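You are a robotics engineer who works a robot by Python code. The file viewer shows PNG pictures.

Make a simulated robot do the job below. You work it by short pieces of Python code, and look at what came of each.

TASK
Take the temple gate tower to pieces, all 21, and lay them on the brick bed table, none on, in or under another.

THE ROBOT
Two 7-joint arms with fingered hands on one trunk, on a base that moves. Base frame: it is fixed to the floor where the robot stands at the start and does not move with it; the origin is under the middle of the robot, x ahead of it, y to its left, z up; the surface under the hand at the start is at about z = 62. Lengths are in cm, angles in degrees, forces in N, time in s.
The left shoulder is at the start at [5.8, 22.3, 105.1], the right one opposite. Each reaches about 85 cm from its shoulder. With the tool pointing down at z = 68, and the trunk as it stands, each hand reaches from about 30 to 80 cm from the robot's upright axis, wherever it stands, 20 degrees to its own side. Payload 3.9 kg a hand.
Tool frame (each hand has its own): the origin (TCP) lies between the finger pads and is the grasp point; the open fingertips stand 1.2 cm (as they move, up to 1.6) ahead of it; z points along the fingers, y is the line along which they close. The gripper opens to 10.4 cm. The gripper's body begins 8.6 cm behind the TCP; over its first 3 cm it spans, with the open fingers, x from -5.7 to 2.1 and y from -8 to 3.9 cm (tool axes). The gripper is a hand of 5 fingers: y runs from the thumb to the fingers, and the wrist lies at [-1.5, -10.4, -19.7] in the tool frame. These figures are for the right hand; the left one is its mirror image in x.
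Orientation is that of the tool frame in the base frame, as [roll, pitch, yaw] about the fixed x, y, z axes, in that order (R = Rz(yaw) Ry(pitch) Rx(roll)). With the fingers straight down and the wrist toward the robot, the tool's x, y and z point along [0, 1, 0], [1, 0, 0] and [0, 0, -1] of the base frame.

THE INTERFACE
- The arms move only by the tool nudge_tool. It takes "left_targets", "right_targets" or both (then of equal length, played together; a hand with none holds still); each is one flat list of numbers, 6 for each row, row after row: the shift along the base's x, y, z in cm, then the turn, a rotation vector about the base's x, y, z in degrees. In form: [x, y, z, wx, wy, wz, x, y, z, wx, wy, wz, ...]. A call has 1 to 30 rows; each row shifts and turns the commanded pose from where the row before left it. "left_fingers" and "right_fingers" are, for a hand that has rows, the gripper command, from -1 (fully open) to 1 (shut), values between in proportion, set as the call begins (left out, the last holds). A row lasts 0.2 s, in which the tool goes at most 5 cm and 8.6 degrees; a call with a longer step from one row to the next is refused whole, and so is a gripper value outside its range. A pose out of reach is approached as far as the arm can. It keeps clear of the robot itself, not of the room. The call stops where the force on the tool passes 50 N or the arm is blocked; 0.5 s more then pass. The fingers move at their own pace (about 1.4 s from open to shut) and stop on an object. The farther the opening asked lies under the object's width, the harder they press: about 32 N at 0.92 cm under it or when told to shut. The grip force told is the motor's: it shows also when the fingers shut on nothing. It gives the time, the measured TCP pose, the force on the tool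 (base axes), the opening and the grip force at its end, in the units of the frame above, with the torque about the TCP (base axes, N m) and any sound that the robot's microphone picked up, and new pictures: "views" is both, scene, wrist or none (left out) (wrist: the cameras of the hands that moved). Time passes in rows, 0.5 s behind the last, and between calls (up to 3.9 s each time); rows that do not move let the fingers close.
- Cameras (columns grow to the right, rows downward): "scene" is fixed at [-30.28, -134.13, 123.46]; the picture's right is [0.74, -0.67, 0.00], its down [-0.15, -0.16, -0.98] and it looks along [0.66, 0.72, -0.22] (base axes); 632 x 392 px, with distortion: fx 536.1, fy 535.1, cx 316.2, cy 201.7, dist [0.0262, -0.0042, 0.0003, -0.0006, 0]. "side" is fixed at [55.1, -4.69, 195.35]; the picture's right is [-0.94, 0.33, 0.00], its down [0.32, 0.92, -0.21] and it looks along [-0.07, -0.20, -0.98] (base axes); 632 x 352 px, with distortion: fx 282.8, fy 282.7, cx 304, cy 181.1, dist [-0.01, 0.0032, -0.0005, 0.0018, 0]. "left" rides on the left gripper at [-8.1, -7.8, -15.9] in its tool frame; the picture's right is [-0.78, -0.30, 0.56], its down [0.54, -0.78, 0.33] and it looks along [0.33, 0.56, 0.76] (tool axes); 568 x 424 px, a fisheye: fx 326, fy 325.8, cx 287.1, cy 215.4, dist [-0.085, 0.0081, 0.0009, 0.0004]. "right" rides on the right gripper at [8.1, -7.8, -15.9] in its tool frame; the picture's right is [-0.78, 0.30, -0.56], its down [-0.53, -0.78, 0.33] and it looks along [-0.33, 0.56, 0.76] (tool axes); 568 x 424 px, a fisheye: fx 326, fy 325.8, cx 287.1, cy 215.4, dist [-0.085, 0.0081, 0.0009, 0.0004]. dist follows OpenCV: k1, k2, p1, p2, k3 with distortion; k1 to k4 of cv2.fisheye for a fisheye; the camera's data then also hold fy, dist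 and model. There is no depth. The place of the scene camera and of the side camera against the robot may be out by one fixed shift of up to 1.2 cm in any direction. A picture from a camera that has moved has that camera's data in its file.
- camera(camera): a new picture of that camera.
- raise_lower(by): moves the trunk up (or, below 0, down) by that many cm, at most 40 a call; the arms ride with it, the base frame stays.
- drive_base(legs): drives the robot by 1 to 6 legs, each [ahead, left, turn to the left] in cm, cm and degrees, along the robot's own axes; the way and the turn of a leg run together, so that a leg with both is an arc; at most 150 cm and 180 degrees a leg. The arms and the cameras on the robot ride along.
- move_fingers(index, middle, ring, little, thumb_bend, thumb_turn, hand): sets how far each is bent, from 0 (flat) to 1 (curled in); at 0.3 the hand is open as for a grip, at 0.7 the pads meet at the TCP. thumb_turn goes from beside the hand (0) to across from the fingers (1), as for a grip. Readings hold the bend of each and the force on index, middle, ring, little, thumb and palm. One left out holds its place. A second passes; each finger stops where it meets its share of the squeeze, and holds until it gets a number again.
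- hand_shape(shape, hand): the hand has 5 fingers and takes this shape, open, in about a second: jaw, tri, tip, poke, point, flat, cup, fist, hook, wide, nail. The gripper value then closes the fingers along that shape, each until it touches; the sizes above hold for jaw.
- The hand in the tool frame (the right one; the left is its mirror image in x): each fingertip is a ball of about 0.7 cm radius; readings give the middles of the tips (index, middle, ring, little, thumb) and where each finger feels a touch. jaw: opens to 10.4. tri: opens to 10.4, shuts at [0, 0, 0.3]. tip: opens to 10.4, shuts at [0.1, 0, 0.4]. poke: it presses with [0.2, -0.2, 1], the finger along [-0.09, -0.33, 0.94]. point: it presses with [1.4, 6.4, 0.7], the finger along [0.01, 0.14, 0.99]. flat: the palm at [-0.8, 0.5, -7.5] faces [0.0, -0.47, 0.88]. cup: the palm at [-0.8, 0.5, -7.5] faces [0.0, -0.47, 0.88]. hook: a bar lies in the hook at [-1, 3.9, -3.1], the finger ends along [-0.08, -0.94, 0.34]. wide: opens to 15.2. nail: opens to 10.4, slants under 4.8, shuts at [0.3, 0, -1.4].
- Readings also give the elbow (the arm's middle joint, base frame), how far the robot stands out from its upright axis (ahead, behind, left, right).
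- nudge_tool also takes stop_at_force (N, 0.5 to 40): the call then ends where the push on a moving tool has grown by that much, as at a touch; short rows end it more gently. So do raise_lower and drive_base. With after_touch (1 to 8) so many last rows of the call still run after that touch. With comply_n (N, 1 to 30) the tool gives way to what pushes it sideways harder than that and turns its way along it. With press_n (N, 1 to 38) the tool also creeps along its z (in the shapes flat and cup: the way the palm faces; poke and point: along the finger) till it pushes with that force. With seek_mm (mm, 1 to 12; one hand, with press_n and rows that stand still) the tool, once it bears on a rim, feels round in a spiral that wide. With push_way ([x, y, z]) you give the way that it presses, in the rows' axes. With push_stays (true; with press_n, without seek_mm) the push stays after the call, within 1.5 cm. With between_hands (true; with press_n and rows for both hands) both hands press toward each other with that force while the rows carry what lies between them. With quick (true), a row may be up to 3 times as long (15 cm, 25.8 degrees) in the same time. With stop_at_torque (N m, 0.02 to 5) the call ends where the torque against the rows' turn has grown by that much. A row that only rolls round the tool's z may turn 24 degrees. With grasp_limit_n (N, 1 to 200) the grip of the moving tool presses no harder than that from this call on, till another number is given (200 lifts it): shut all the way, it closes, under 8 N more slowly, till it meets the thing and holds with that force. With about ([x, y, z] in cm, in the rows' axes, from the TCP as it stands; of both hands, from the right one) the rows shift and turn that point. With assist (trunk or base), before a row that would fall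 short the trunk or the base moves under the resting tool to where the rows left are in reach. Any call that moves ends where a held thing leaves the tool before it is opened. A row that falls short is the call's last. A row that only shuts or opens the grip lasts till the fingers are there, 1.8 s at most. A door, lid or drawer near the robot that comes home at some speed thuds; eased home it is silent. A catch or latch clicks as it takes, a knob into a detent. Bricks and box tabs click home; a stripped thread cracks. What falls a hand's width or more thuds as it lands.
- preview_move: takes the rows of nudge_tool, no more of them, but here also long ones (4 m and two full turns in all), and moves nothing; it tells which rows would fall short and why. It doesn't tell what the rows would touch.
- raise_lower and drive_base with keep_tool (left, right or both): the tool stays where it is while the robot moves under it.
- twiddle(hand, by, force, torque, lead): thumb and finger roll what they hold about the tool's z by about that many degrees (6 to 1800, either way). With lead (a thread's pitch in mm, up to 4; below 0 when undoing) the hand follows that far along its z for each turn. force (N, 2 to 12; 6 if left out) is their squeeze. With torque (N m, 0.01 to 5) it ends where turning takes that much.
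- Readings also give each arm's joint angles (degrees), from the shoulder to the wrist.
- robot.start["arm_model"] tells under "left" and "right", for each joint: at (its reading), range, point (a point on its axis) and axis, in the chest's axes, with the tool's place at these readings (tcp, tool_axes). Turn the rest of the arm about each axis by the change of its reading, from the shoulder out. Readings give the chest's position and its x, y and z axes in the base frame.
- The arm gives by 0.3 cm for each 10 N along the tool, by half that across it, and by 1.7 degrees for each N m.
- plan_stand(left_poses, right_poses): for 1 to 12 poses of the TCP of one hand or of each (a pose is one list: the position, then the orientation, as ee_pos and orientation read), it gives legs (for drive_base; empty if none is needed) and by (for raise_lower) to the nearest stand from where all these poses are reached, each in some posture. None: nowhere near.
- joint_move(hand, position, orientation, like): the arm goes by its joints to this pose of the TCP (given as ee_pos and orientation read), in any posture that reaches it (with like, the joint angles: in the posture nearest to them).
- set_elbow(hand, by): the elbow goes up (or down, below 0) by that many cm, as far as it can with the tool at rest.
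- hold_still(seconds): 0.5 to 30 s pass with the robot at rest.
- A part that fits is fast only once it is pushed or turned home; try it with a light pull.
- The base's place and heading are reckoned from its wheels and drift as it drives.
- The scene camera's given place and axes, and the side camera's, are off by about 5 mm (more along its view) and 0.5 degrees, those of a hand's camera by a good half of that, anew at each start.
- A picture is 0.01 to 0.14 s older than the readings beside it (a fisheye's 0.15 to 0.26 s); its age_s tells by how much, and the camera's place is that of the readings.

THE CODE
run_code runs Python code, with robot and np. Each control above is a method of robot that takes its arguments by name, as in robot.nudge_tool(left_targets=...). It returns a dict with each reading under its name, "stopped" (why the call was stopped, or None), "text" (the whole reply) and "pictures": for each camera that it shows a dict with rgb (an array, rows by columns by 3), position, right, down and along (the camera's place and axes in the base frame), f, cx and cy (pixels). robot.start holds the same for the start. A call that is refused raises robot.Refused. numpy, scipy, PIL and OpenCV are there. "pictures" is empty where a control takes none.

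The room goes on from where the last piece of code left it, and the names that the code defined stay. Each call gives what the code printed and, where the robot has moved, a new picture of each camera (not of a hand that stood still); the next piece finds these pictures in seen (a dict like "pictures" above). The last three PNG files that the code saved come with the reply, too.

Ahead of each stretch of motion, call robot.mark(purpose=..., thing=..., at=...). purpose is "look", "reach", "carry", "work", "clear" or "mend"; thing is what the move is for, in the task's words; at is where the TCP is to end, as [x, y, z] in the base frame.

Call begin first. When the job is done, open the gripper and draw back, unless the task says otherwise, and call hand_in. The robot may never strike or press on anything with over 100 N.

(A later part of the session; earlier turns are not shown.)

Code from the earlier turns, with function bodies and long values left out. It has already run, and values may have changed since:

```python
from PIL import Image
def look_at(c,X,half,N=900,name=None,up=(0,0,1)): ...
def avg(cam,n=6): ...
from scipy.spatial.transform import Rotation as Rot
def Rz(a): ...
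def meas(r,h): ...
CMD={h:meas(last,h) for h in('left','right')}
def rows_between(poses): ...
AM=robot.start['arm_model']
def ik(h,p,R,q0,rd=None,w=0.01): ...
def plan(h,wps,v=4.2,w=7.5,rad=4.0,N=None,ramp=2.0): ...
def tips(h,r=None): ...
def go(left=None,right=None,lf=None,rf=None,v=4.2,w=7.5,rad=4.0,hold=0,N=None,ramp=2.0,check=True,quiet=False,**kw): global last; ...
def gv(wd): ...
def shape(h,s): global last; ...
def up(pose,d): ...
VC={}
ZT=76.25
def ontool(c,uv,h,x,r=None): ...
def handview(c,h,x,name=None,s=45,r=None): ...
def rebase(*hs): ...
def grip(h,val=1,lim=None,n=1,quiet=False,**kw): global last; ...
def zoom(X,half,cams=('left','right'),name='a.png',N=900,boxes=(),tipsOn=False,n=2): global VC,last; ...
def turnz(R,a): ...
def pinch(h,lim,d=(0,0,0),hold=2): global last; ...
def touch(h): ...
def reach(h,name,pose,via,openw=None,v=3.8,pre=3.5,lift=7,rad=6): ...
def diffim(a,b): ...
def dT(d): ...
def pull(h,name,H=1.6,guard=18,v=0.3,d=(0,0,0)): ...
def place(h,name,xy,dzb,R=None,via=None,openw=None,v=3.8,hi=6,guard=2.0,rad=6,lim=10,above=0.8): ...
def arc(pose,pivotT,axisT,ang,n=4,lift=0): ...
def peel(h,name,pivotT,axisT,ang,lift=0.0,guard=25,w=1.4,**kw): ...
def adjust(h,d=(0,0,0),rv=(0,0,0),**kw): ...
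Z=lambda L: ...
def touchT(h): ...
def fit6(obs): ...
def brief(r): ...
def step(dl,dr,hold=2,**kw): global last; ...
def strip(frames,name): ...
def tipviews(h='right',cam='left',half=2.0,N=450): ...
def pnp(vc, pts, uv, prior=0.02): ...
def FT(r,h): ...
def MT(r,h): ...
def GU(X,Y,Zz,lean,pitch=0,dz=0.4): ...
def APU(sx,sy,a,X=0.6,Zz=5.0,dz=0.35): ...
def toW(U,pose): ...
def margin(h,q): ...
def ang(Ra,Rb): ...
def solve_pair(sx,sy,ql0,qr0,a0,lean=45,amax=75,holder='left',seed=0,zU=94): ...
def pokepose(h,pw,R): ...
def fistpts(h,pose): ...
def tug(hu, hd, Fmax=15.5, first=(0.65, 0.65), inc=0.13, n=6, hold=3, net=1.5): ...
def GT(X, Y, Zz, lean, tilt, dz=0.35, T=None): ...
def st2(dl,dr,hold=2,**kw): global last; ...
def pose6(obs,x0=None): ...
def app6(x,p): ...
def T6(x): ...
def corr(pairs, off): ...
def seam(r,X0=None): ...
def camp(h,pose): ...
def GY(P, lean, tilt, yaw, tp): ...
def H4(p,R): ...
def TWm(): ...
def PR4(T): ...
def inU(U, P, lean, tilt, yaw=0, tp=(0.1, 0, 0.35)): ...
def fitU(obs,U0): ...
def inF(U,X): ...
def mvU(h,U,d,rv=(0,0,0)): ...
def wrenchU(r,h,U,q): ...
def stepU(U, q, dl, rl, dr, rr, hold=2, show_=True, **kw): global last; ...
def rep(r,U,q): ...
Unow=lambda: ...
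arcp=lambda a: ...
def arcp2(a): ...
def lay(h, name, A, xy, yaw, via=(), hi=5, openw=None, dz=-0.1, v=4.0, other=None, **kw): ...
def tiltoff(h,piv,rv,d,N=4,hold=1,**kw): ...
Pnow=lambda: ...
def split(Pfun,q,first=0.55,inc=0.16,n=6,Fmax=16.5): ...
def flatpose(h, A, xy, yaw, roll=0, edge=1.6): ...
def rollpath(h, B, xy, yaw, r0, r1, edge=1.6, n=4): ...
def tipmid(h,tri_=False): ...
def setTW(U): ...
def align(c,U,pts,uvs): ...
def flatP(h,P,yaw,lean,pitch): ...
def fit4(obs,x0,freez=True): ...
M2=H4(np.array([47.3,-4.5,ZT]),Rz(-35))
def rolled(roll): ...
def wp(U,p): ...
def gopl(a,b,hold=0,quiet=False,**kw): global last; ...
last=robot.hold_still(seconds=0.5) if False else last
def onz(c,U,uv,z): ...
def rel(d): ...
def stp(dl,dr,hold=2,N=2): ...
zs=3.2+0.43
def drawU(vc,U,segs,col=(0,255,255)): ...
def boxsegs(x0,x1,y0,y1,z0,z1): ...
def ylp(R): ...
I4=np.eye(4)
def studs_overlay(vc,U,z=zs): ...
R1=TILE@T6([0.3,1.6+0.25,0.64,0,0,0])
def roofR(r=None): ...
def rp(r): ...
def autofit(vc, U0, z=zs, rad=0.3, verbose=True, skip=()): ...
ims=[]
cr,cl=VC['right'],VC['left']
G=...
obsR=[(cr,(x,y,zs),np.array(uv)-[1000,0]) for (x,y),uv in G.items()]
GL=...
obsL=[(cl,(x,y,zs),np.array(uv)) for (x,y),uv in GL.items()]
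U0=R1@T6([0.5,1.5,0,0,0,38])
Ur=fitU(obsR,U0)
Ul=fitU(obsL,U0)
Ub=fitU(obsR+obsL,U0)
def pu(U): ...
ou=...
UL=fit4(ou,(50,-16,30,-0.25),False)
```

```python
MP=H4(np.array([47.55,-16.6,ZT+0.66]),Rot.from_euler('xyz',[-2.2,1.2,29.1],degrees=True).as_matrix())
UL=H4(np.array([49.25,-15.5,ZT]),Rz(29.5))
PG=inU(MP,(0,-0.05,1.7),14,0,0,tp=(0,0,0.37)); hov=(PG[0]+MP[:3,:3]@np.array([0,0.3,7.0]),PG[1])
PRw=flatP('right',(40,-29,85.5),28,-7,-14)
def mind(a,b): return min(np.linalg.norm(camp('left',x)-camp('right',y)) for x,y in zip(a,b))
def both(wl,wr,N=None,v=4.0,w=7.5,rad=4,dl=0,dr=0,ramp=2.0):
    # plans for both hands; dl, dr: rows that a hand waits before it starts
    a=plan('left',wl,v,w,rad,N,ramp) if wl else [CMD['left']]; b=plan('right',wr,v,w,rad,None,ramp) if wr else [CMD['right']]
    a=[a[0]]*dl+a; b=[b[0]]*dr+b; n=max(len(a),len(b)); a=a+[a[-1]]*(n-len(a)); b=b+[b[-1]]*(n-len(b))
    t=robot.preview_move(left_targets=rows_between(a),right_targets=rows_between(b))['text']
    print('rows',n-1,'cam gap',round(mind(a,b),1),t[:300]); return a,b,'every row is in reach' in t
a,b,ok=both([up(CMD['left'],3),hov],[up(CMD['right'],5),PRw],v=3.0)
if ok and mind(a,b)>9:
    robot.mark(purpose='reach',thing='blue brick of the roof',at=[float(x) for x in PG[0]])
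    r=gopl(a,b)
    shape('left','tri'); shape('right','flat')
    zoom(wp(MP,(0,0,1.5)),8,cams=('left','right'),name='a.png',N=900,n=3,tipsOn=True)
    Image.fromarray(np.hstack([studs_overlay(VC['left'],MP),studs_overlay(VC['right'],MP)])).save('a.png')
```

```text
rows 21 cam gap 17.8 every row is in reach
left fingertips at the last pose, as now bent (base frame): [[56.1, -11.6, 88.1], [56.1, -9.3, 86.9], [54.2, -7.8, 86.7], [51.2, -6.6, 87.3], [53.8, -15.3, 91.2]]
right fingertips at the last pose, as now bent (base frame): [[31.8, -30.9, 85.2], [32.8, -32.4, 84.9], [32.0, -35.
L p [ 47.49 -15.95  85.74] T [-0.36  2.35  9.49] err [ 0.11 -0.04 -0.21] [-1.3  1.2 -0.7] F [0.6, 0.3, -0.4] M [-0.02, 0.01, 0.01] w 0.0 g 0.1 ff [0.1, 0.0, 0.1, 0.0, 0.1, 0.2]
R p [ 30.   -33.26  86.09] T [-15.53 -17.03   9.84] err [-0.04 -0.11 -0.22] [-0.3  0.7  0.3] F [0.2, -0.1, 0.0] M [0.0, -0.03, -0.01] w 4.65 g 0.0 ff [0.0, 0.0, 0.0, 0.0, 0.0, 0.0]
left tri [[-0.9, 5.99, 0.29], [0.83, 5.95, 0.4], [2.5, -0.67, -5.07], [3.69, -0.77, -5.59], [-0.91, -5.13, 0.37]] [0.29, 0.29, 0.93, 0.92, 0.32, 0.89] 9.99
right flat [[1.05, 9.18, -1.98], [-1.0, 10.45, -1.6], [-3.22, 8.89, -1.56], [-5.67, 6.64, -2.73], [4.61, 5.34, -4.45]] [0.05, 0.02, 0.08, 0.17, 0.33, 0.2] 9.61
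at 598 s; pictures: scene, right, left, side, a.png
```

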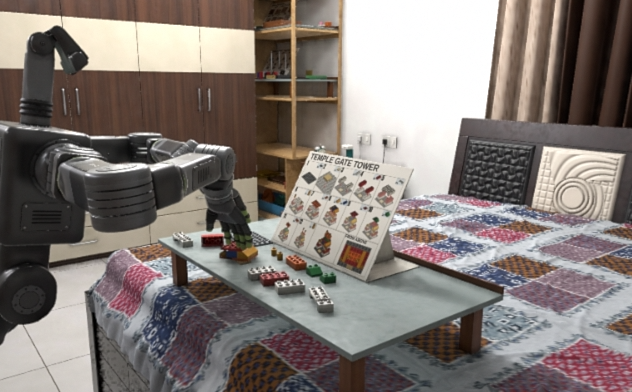

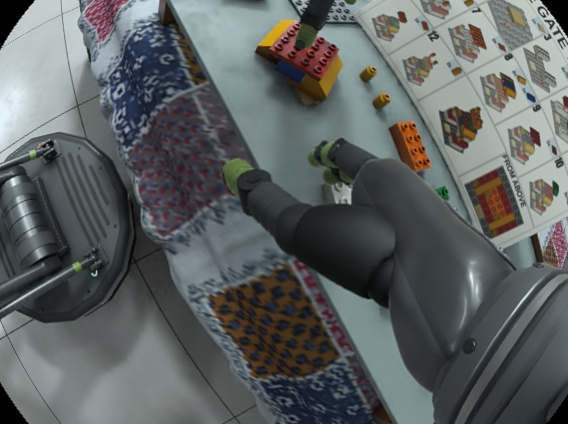

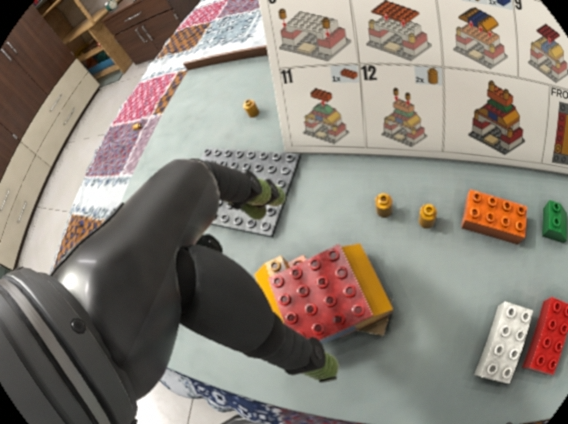

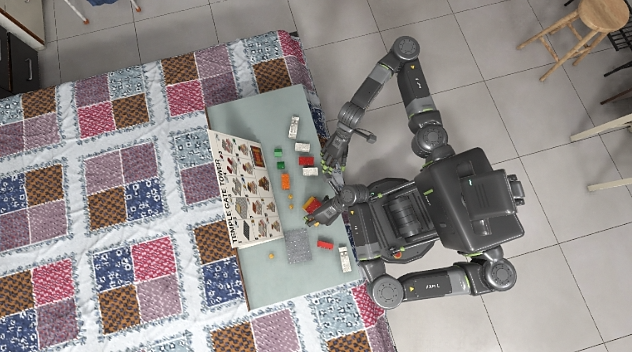

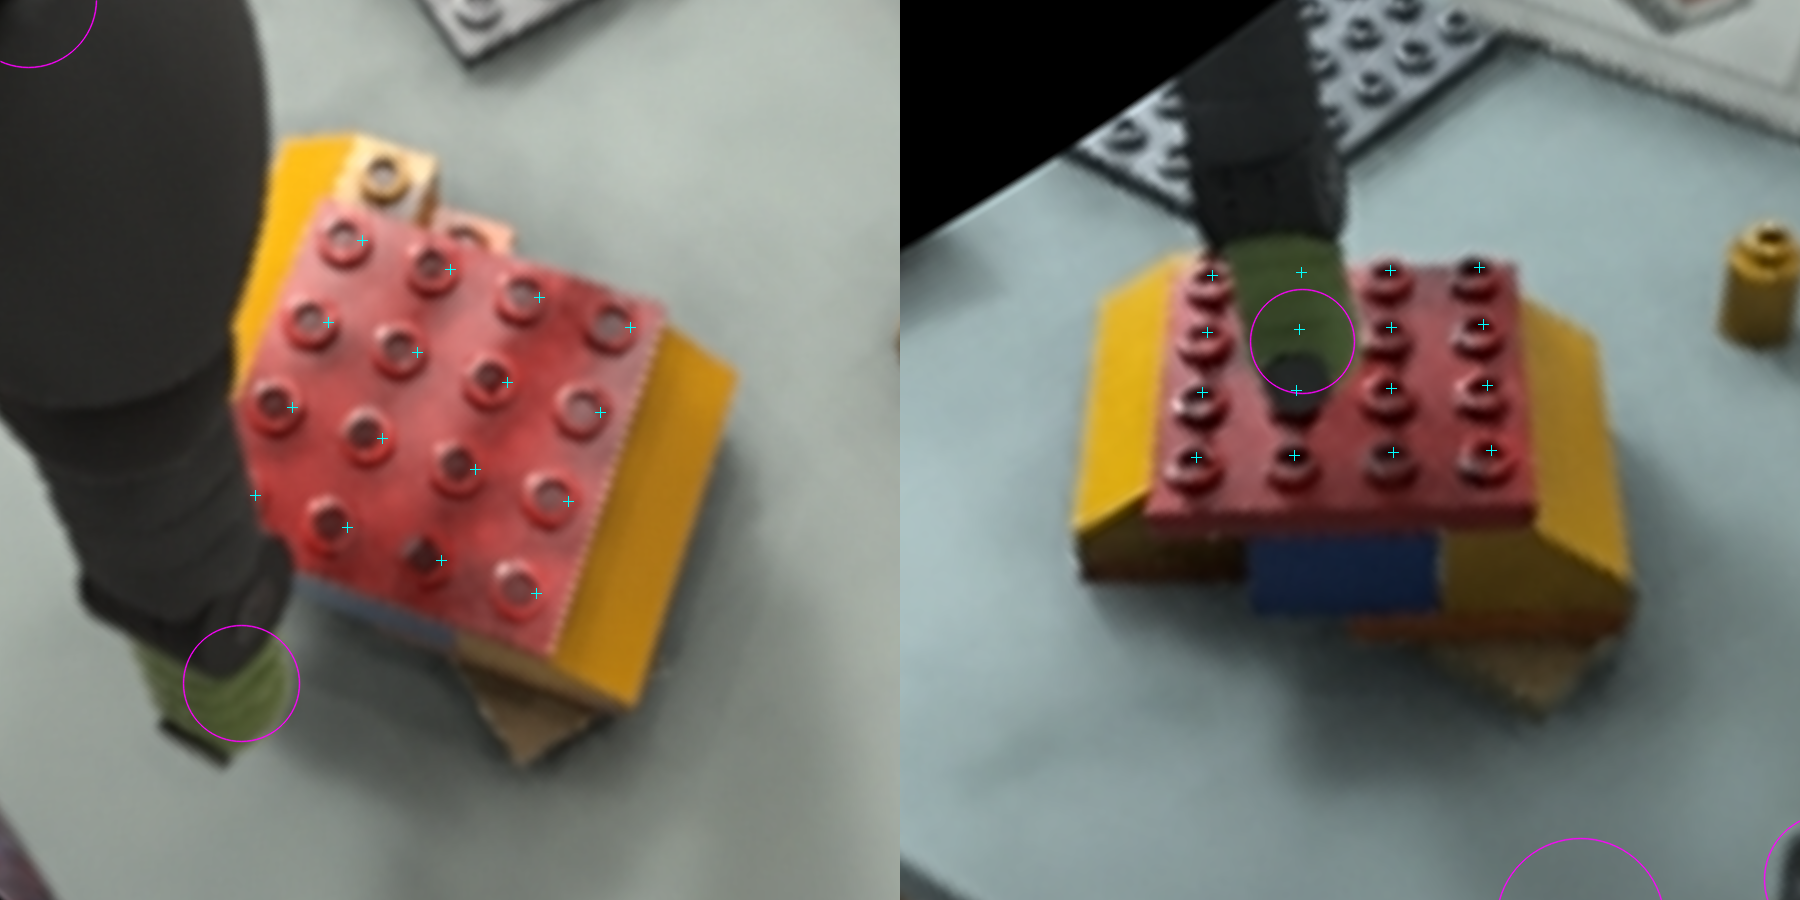

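```python
e=meas(last,'left')[0]-CMD['left'][0]
PG=inU(MP,(-0.05,0.03,1.75),14,0,0,tp=(0,0,0.37)); PG=(PG[0]-e*0.7,PG[1])
robot.mark(purpose='reach',thing='blue brick of the roof',at=[float(x) for x in PG[0]])
r=go(left=[PG],lf=gv(7.7),v=1.6,hold=2)
print(inF(MP,tips('left')).round(2).tolist())
zoom(wp(MP,(0,0,1.5)),7,cams=('left','right'),name='a.png',N=900,n=3,tipsOn=True)
Image.fromarray(np.hstack([studs_overlay(VC['left'],MP),studs_overlay(VC['right'],MP)])).save('a.png')
```

```text
L p [ 47.55 -16.36  79.07] T [-0.25  1.95  2.82] err [ 0.19  0.03 -0.07] [-1.1  1.1 -1. ] F [-0.4, -0.4, 1.9] M [0.08, -0.06, 0.01] w 7.95 g 0.1 ff [0.0, 2.1, 0.0, 0.0, 0.0, 0.0]
[[4.72, -0.9, 1.96], [4.54, 0.86, 1.41], [-0.43, 3.99, 6.9], [-0.51, 5.1, 7.32], [-4.48, 0.12, 2.04]]
at 600 s; pictures: scene, right, left, side, a.png
```

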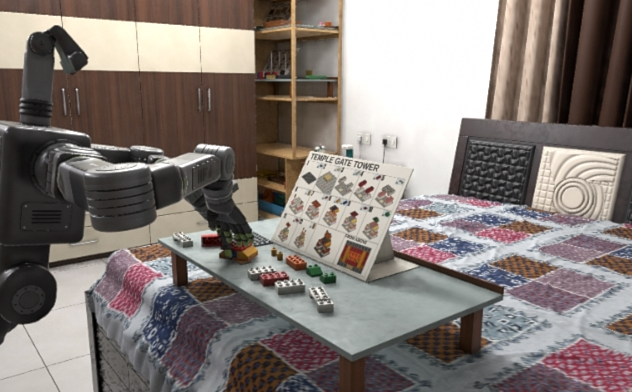

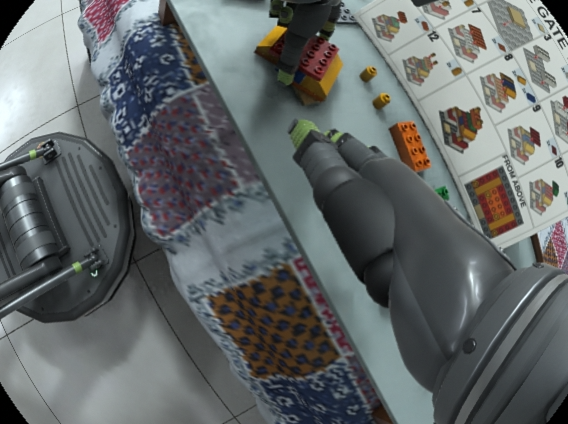

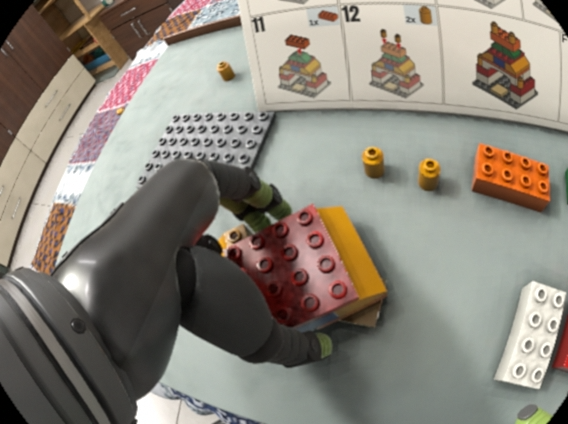

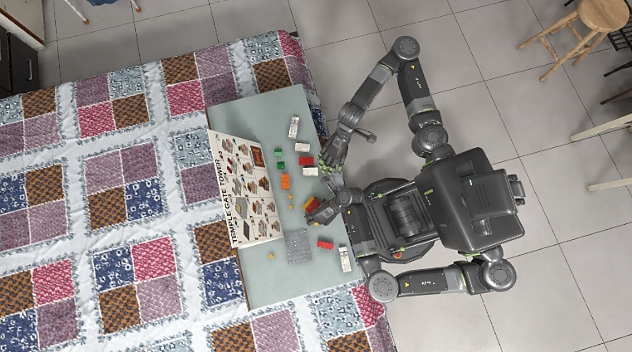

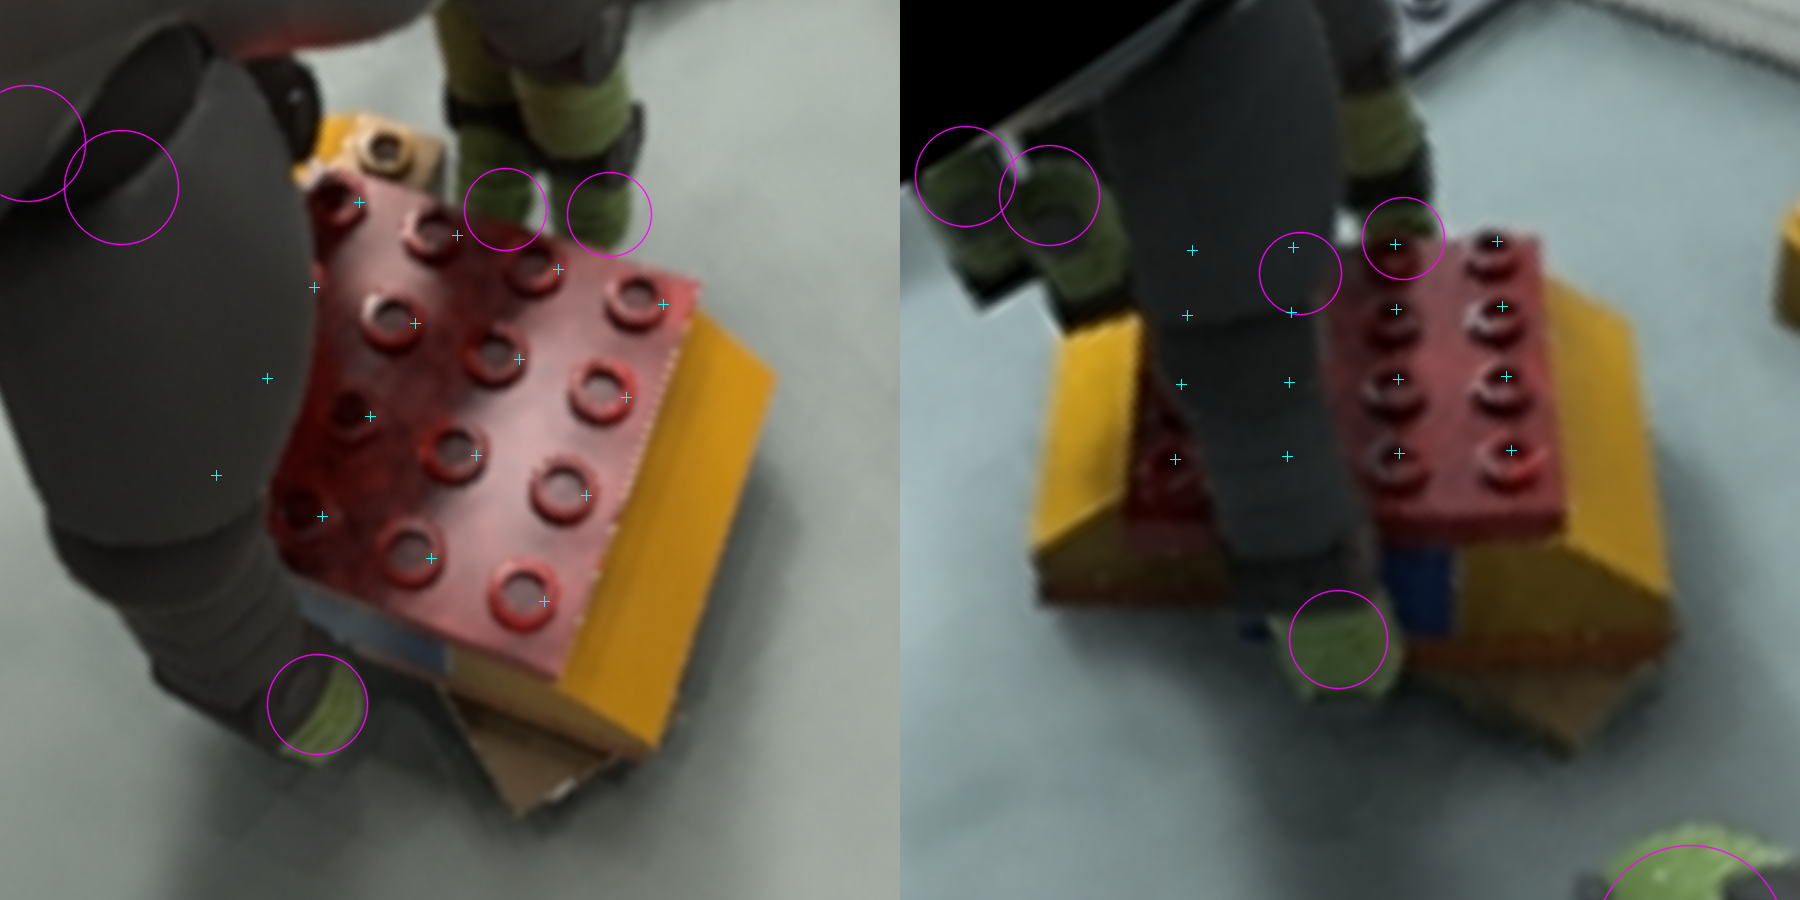

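```python
p,R=meas(last,'left'); print([None if t is None else inF(MP,p+R@np.array(t))[0].round(2) for t in last['left_touch']])
r=pinch('left',7,d=MP[:3,:3]@np.array([0,0.08,0.12]),hold=5)
def touchU(h,U,r=None):
    r=r or last; p,R=meas(r,h); return [None if t is None else inF(U,p+R@np.array(t))[0].round(2).tolist() for t in r.get(h+'_touch') or []]
print(touchU('left',MP))
ff=r['left_finger forces']
if min(ff[0],ff[1])>0.8 and ff[4]>2:
    r=grip('left',1,lim=200,n=3); print(inF(MP,tips('left')).round(2).tolist(),touchU('left',MP))
zoom(wp(MP,(0,0,1.5)),7,cams=('left','right'),name='a.png',N=900,n=3,tipsOn=True)
Image.fromarray(np.hstack([studs_overlay(VC['left'],MP),studs_overlay(VC['right'],MP)])).save('a.png')
```

```text
[None, array([4.56, 0.79, 0.86]), None, None, None]
L p [ 47.33 -16.23  79.04] T [-0.48  2.05  2.79] err [ 0.    0.09 -0.21] [-1.1  1.2 -1. ] F [0.4, 0.0, 0.6] M [0.0, 0.01, 0.01] w 6.18 g 7.1 ff [4.1, 1.3, 0.0, 0.0, 5.2, 0.0]
   tipsT [[2.96, 3.36, 2.45], [1.98, 4.74, 1.97], [-3.24, 5.12, 7.77], [-3.97, 6.06, 8.05], [-3.65, -0.32, 2.59]] q [90.0, -7.7, -94.1, 88.9, 44.3, -95.5, 130.5]
   touchT [[2.6, 3.02, 2.44], [1.66, 4.42, 1.99], None, None, [-3.1, 0.04, 2.66]] t 601.8
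[[3.01, -0.68, 1.82], [3.09, 1.01, 1.44], None, None, [-3.36, 0.29, 1.95]]
L p [ 47.33 -16.24  79.04] T [-0.48  2.04  2.79] err [ 0.    0.08 -0.21] [-1.1  1.2 -1. ] F [-0.1, 0.8, -1.0] M [-0.03, 0.0, 0.0] w 4.96 g 31.8 ff [17.5, 14.1, 0.0, 0.0, 31.6, 0.0]
   tipsT [[2.95, 3.22, 2.62], [1.97, 4.65, 2.13], [-3.11, 5.34, 8.27], [-4.0, 6.38, 8.46], [-3.42, -0.17, 2.66]] q [90.0, -7.7, -94.2, 88.9, 44.3, -95.5, 130.5]
[[3.41, -0.74, 2.01], [3.48, 1.01, 1.58], [-0.34, 4.35, 7.78], [-0.44, 5.7, 8.02], [-3.73, 0.31, 1.94]] [[2.95, -0.8, 2.02], [3.04, 1.01, 1.34], None, None, [-3.31, 0.37, 1.98]]
at 603 s; pictures: scene, left, side, a.png
```

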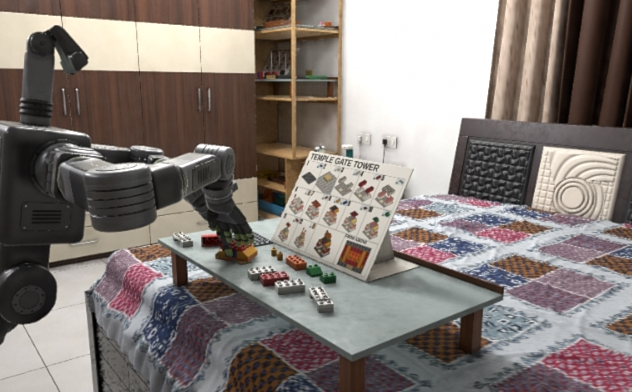

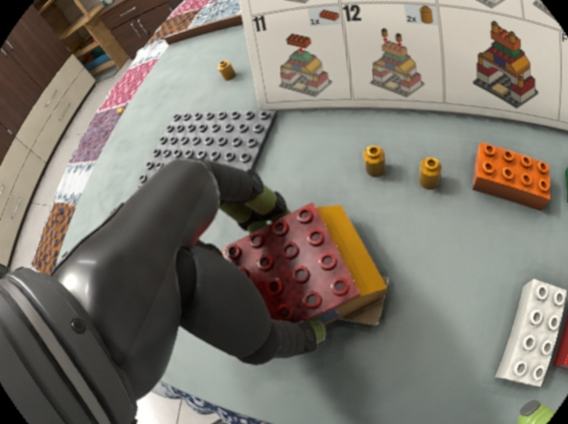

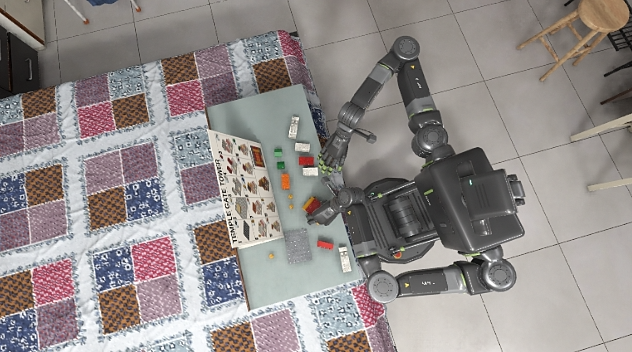

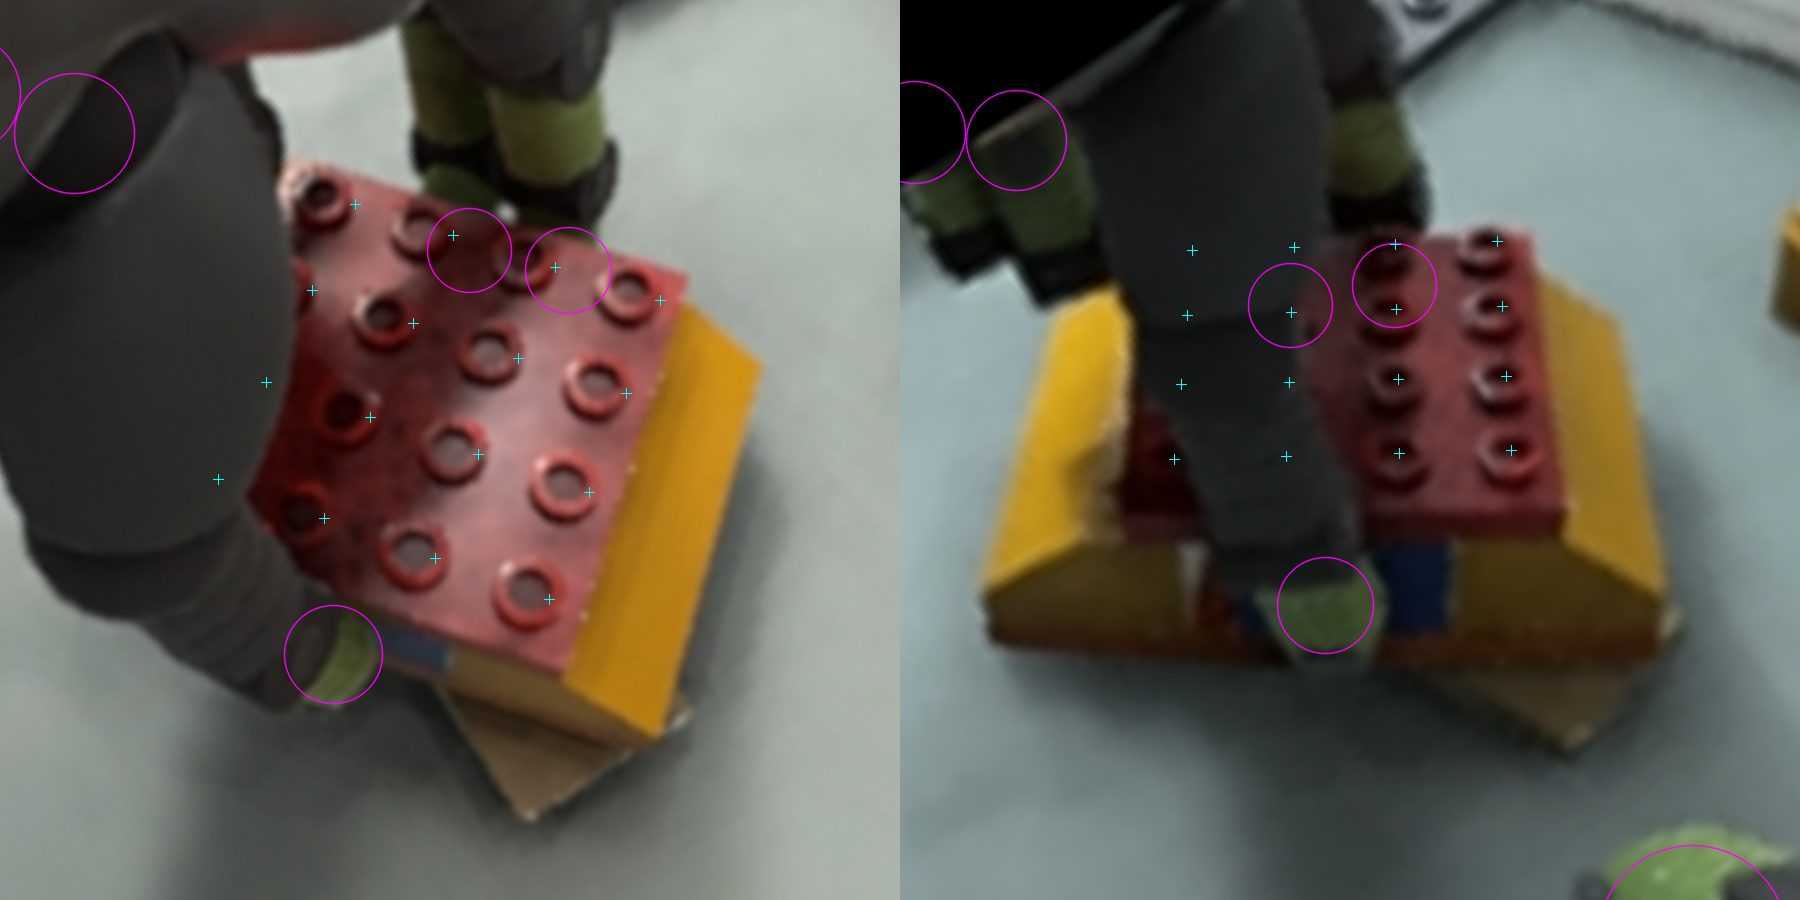

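```python
cl=VC['left']
GL={(2.4,2.4):(318,195),(2.4,.8):(420,228),(2.4,-.8):(523,259),(2.4,-2.4):(629,289),(.8,.8):(383,316),(.8,-.8):(489,351),(.8,-2.4):(597,384),(-.8,.8):(345,411),(-.8,-.8):(452,449),(-.8,-2.4):(564,485),(-2.4,.8):(301,512),(-2.4,-.8):(413,552),(-2.4,-2.4):(529,591)}
Ul=fitU([(cl,(x,y,zs),np.array(uv)) for (x,y),uv in GL.items()],MP); pu(Ul)
print(touchU('left',Ul))
INLc=np.linalg.inv(H4(*meas(last,'left')))@Ul      # as the left camera sees it
MPt=MP@T6([-0.13,0.1,0,0,0,1.8]); INL=np.linalg.inv(H4(*meas(last,'left')))@MPt
def tilted(M,th,Y=0): return M@T6([0,Y-4.8,0,th,0,0])@T6([0,4.8,0,0,0,0])
MT2=tilted(M2,5.1,0.1)
PL2=PR4(MT2@np.linalg.inv(INL)); print(PL2[0],ylp(PL2[1]))
for yw,ln,pt in[(35,-7,-14),(30,-7,-14),(25,-7,-14),(30,-7,-5),(20,-7,-14)]:
    PR2=flatP('right',wp(MT2,(0,-1.6,4.0)),yw,ln,pt)
    t=robot.preview_move(left_targets=rows_between([CMD['left'],up(CMD['left'],4),up(PL2,4),PL2,PL2]),right_targets=rows_between([CMD['right']]*3+[up(PR2,2),PR2]))['text']
    print(yw,ln,pt,round(np.linalg.norm(camp('left',PL2)-camp('right',PR2)),1),inF(MT2,camp('left',PL2)).round(1),inF(MT2,PR2[0]+PR2[1]@np.array([-1.5,-10.4,-19.7])).round(1),t[:250].replace('\n',' | '))
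    print('   q',ik('right',*PR2,last['right_joint angles'])[0].round())
```

```text
d [-0.1   0.61  0.11  3.5   0.33  2.37] rms 0.9
[ 47.16 -16.11   0.75] [ 1.4  1.6 31.5]
[[2.98, -1.41, 2.01], [3.15, 0.35, 1.23], None, None, [-3.22, 0.01, 1.86]]
[47.43 -4.44 78.83] [-37.3   9.3  -1.9]
35 -7 -14 9.7 [[-7.4 -3.3 19.8]] [[ -2.6 -15.7  27.4]] every row is in reach | left fingertips at the last pose, as now bent (base frame): [[49.5, -7.3, 78.3], [50.6, -5.9, 78.1], [49.6, -1.5, 84.7], [50.3, -0.4, 85.0], [44.5, -2.1, 78.6]] | right fingertips at the last pose, as now bent (base frame): [[44.1
   q [  86.   52.  -81.  131. -108.   73. -134.]
30 -7 -14 9.3 [[-7.4 -3.3 19.8]] [[ -4.  -15.5  27.4]] every row is in reach | left fingertips at the last pose, as now bent (base frame): [[49.5, -7.3, 78.3], [50.6, -5.9, 78.1], [49.6, -1.5, 84.7], [50.3, -0.4, 85.0], [44.5, -2.1, 78.6]] | right fingertips at the last pose, as now bent (base frame): [[44.3
   q [  86.   50.  -81.  132. -111.   75. -126.]
25 -7 -14 9.0 [[-7.4 -3.3 19.8]] [[ -5.3 -15.   27.4]] every row is in reach | left fingertips at the last pose, as now bent (base frame): [[49.5, -7.3, 78.3], [50.6, -5.9, 78.1], [49.6, -1.5, 84.7], [50.3, -0.4, 85.0], [44.5, -2.1, 78.6]] | right fingertips at the last pose, as now bent (base frame): [[44.4
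   q [  85.   48.  -81.  134. -114.   78. -118.]
30 -7 -5 11.4 [[-7.4 -3.3 19.8]] [[ -5.7 -18.5  24.9]] every row is in reach | left fingertips at the last pose, as now bent (base frame): [[49.5, -7.3, 78.3], [50.6, -5.9, 78.1], [49.6, -1.5, 84.7], [50.3, -0.4, 85.0], [44.5, -2.1, 78.6]] | right fingertips at the last pose, as now bent (base frame): [[44.2
   q [  76.   54.  -78.  138. -126.   71. -123.]
20 -7 -14 8.8 [[-7.4 -3.3 19.8]] [[ -6.7 -14.5  27.3]] every row is in reach | left fingertips at the last pose, as now bent (base frame): [[49.5, -7.3, 78.3], [50.6, -5.9, 78.1], [49.6, -1.5, 84.7], [50.3, -0.4, 85.0], [44.5, -2.1, 78.6]] | right fingertips at the last pose, as now bent (base frame): [[44.6
   q [  85.   46.  -80.  135. -117.   82. -111.]
at 603 s; pictures: scene, side
```

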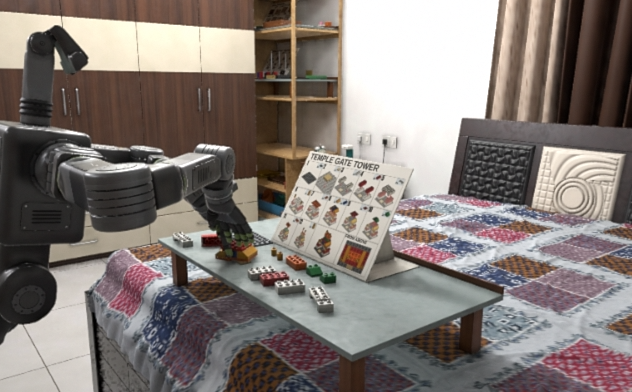

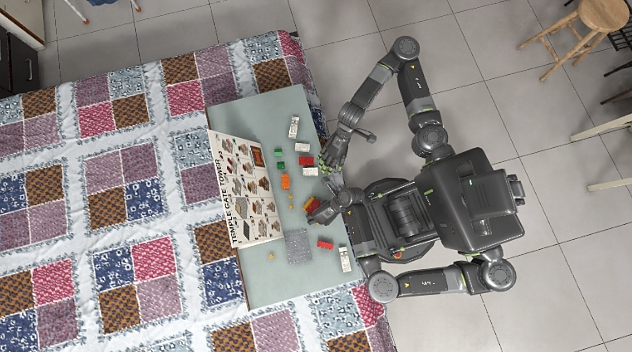

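```python
PLh=(PL2[0]+M2[:3,:3]@np.array([0,-0.2,1.3]),PL2[1])
PRw=flatP('right',wp(MT2,(-1.0,-7.5,7.5)),42,-7,-8)
a,b,ok=both([up(CMD['left'],3.8),(PLh[0]+M2[:3,:3]@np.array([0,-0.5,3.0]),PLh[1]),PLh],[PRw],v=2.6,w=6.5,rad=3,dr=4)
if ok and mind(a,b)>9:
    robot.mark(purpose='carry',thing='rest of the roof, to pry the red plate off on the red brick',at=[float(x) for x in PL2[0]])
    r=gopl(a,b,hold=1)
    A=H4(*meas(r,'left'))@INLc
    zoom(wp(M2,(0,1.0,2.5)),7.5,cams=('left','right'),name='a.png',N=1000,n=4)
    Image.fromarray(np.hstack([studs_overlay(VC['left'],A),studs_overlay(VC['right'],H4(*meas(r,'left'))@INL)])).save('a.png')
```

```text
rows 16 cam gap 15.7 every row is in reach
left fingertips at the last pose, as now bent (base frame): [[49.4, -7.5, 79.6], [50.5, -6.1, 79.4], [49.4, -1.6, 86.0], [50.1, -0.6, 86.3], [44.4, -2.2, 79.9]]
right fingertips at the last pose, as now bent (base frame): [[39.6, -9.4, 84.1], [41.7, -10.4, 83.1], [42.7, -12.5, 
L p [47.45 -4.48 79.95] T [-1.85 13.72  3.7 ] err [ 0.13  0.12 -0.18] [ 0.4  1.6 -0.8] F [-0.1, -0.4, -0.9] M [-0.02, 0.01, -0.02] w 4.91 g 31.9 ff [17.9, 13.8, 0.1, 0.0, 31.6, 0.0]
R p [ 33.1  -16.85  82.9 ] T [-14.52  -0.36   6.65] err [ 0.    0.02 -0.27] [-0.4  0.4  0.1] F [0.2, 0.8, 0.5] M [0.0, 0.05, 0.01] w 0.0 g 0.1 ff [0.1, 0.0, 0.1, 0.0, 0.0, 0.0]
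at 607 s; pictures: scene, right, left, side, a.png
```

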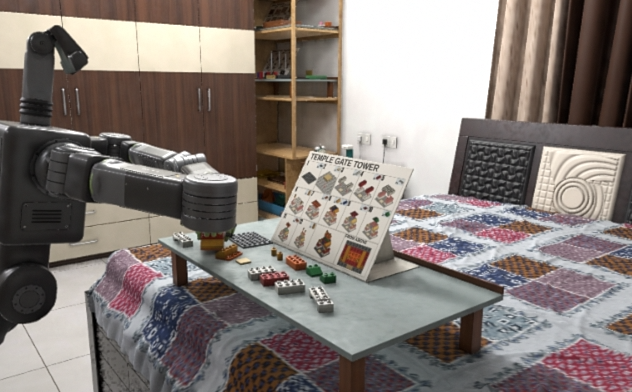

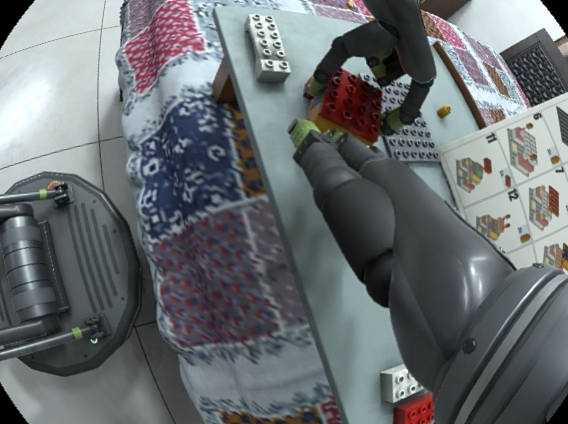

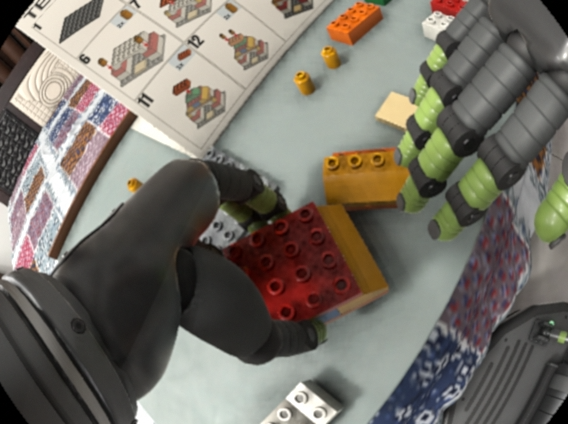

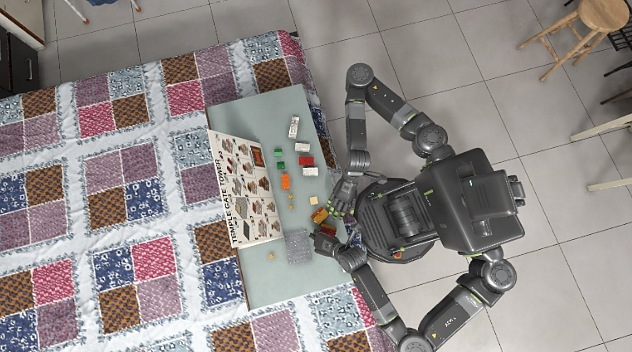

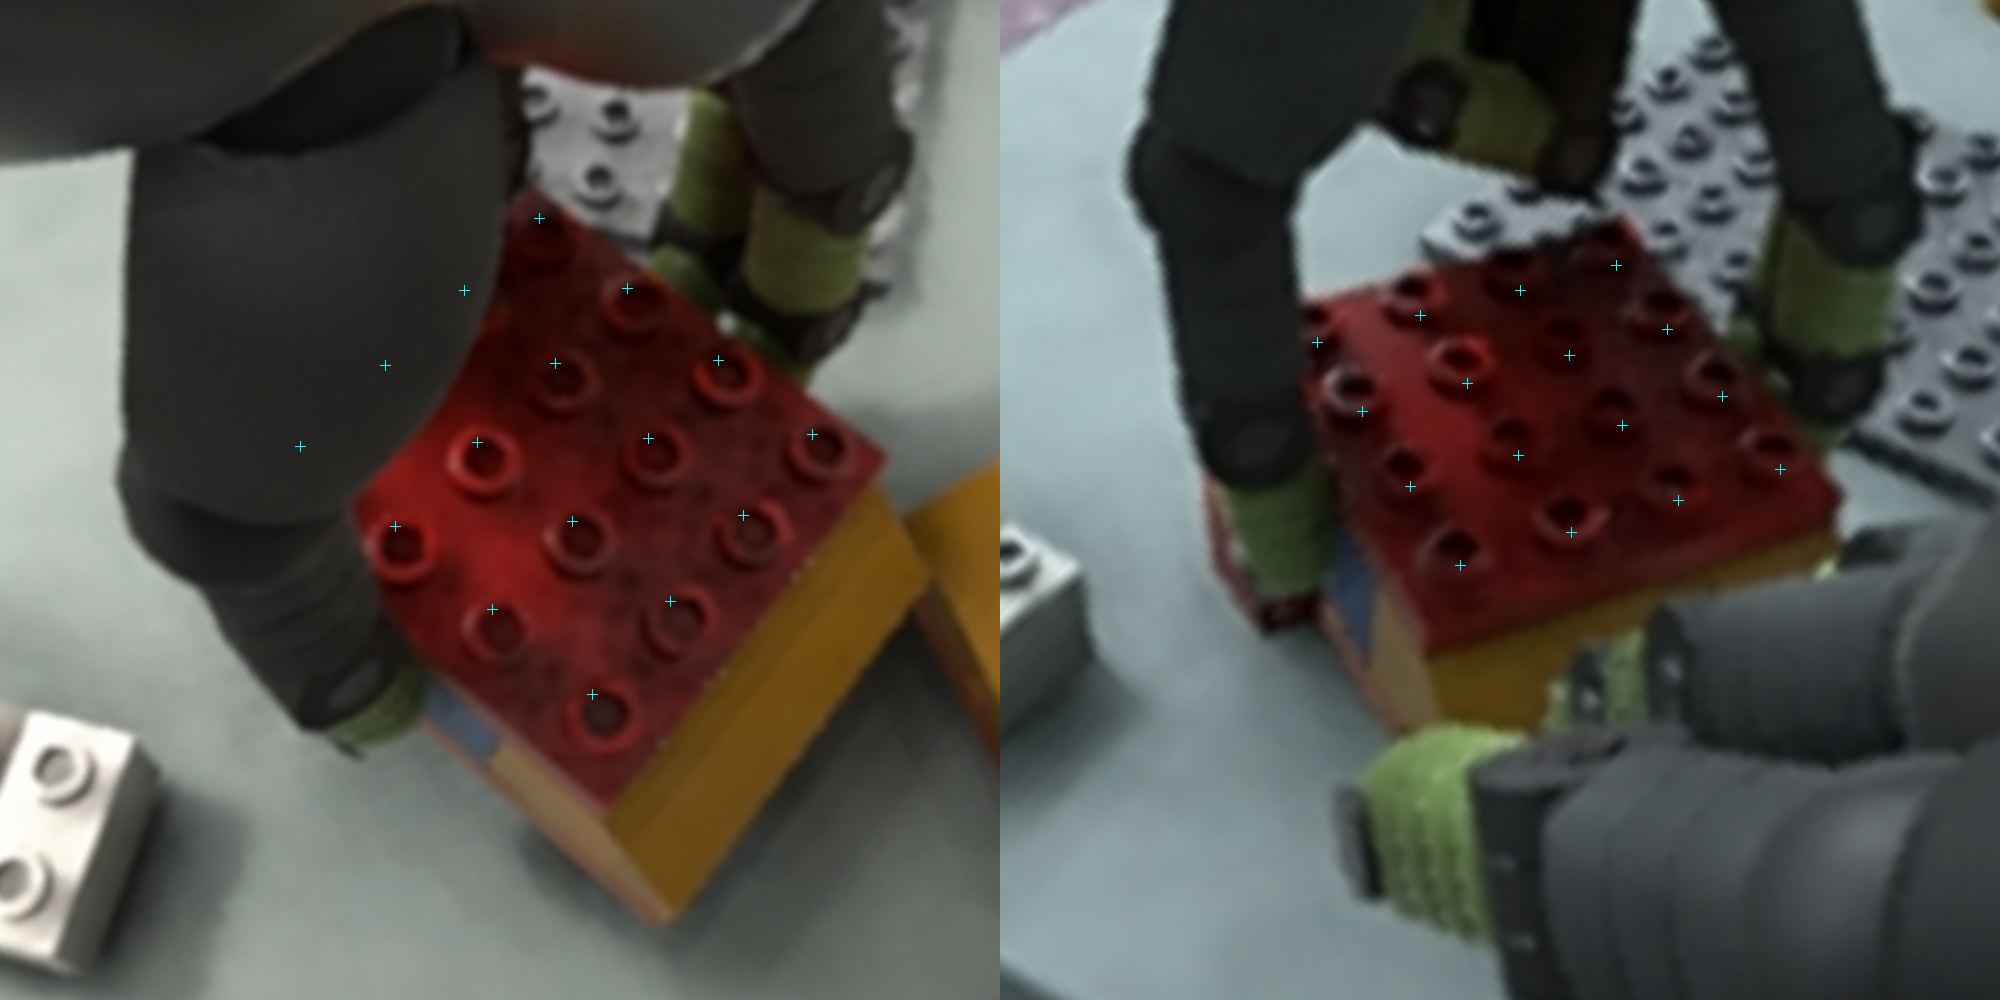

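```python
cr,cl=VC['right'],VC['left']
GL={(2.4,.8):(633,301),(2.4,-.8):(726,374),(2.4,-2.4):(820,448),(.8,.8):(563,378),(.8,-.8):(657,453),(.8,-2.4):(752,531),(-.8,.8):(484,459),(-.8,-.8):(580,537),(-.8,-2.4):(679,618),(-2.4,.8):(400,544),(-2.4,-.8):(499,627),(-2.4,-2.4):(601,713)}
GR={(-2.4,-2.4):(1454,546),(-.8,-2.4):(1569,511),(.8,-2.4):(1673,479),(2.4,-2.4):(1773,447),(-2.4,-.8):(1403,463),(-.8,-.8):(1512,432),(.8,-.8):(1614,402),(2.4,-.8):(1715,371),(-2.4,.8):(1352,386),(-.8,.8):(1462,358),(2.4,.8):(1660,303),(-.8,2.4):(1413,288)}
obsL=[(cl,(x,y,zs),np.array(uv)) for (x,y),uv in GL.items()]; obsR=[(cr,(x,y,zs),np.array(uv)-[1000,0]) for (x,y),uv in GR.items()]
A0=H4(*meas(last,'left'))@INL
def pM(U,M=None):
    M=M2 if M is None else M; D=np.linalg.inv(M)@U; print(D[:3,3].round(2),Rot.from_matrix(D[:3,:3]).as_euler('xyz',degrees=True).round(1))
pM(A0)
Ul=fitU(obsL,A0); Ur=fitU(obsR,A0); Ub=fitU(obsL+obsR,A0)
for U in(Ul,Ur,Ub): pM(U)
print('brick front-right bottom',onz(cr,M2,(265,636),0).round(2),'front-left bottom',onz(cr,M2,(210,564),0).round(2),'top',onz(cr,M2,(204,475),3.2).round(2))
vs=[look_at(avg('right',6),wp(M2,(-3.2,2.5,2)),3.5,900),look_at(avg('left',6),wp(M2,(4.5,-6.5,1)),6,900)]; V2=vs
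Image.fromarray(np.hstack([np.clip((v['rgb']/255.)**0.65*255,0,255).astype(np.uint8) for v in vs])).save('a.png')
zoom(wp(M2,(2,-4,1)),12,cams=('scene','side'),name='b.png',N=800,n=8)
```

```text
[-0.02  0.03  1.55] [ 4.5  1.5 -0.9]
  d [-0.1   0.29  0.16  3.43  0.34  0.76] rms 0.7
  d [-0.07  0.29  0.35  2.07  0.08  0.73] rms 1.2
  d [-0.25  0.15  0.46  2.05  1.1   0.83] rms 2.9
[-0.11  0.31  1.73] [ 7.9  1.8 -0.1]
[-0.08  0.3   1.92] [ 6.5  1.5 -0.1]
[-0.26  0.16  2.02] [6.5 2.5 0.1]
brick front-right bottom [-3.43  2.33  0.  ] front-left bottom [-3.59  4.29  0.  ] top [-4.    2.72  3.2 ]
at 607 s; pictures: a.png, b.png
```

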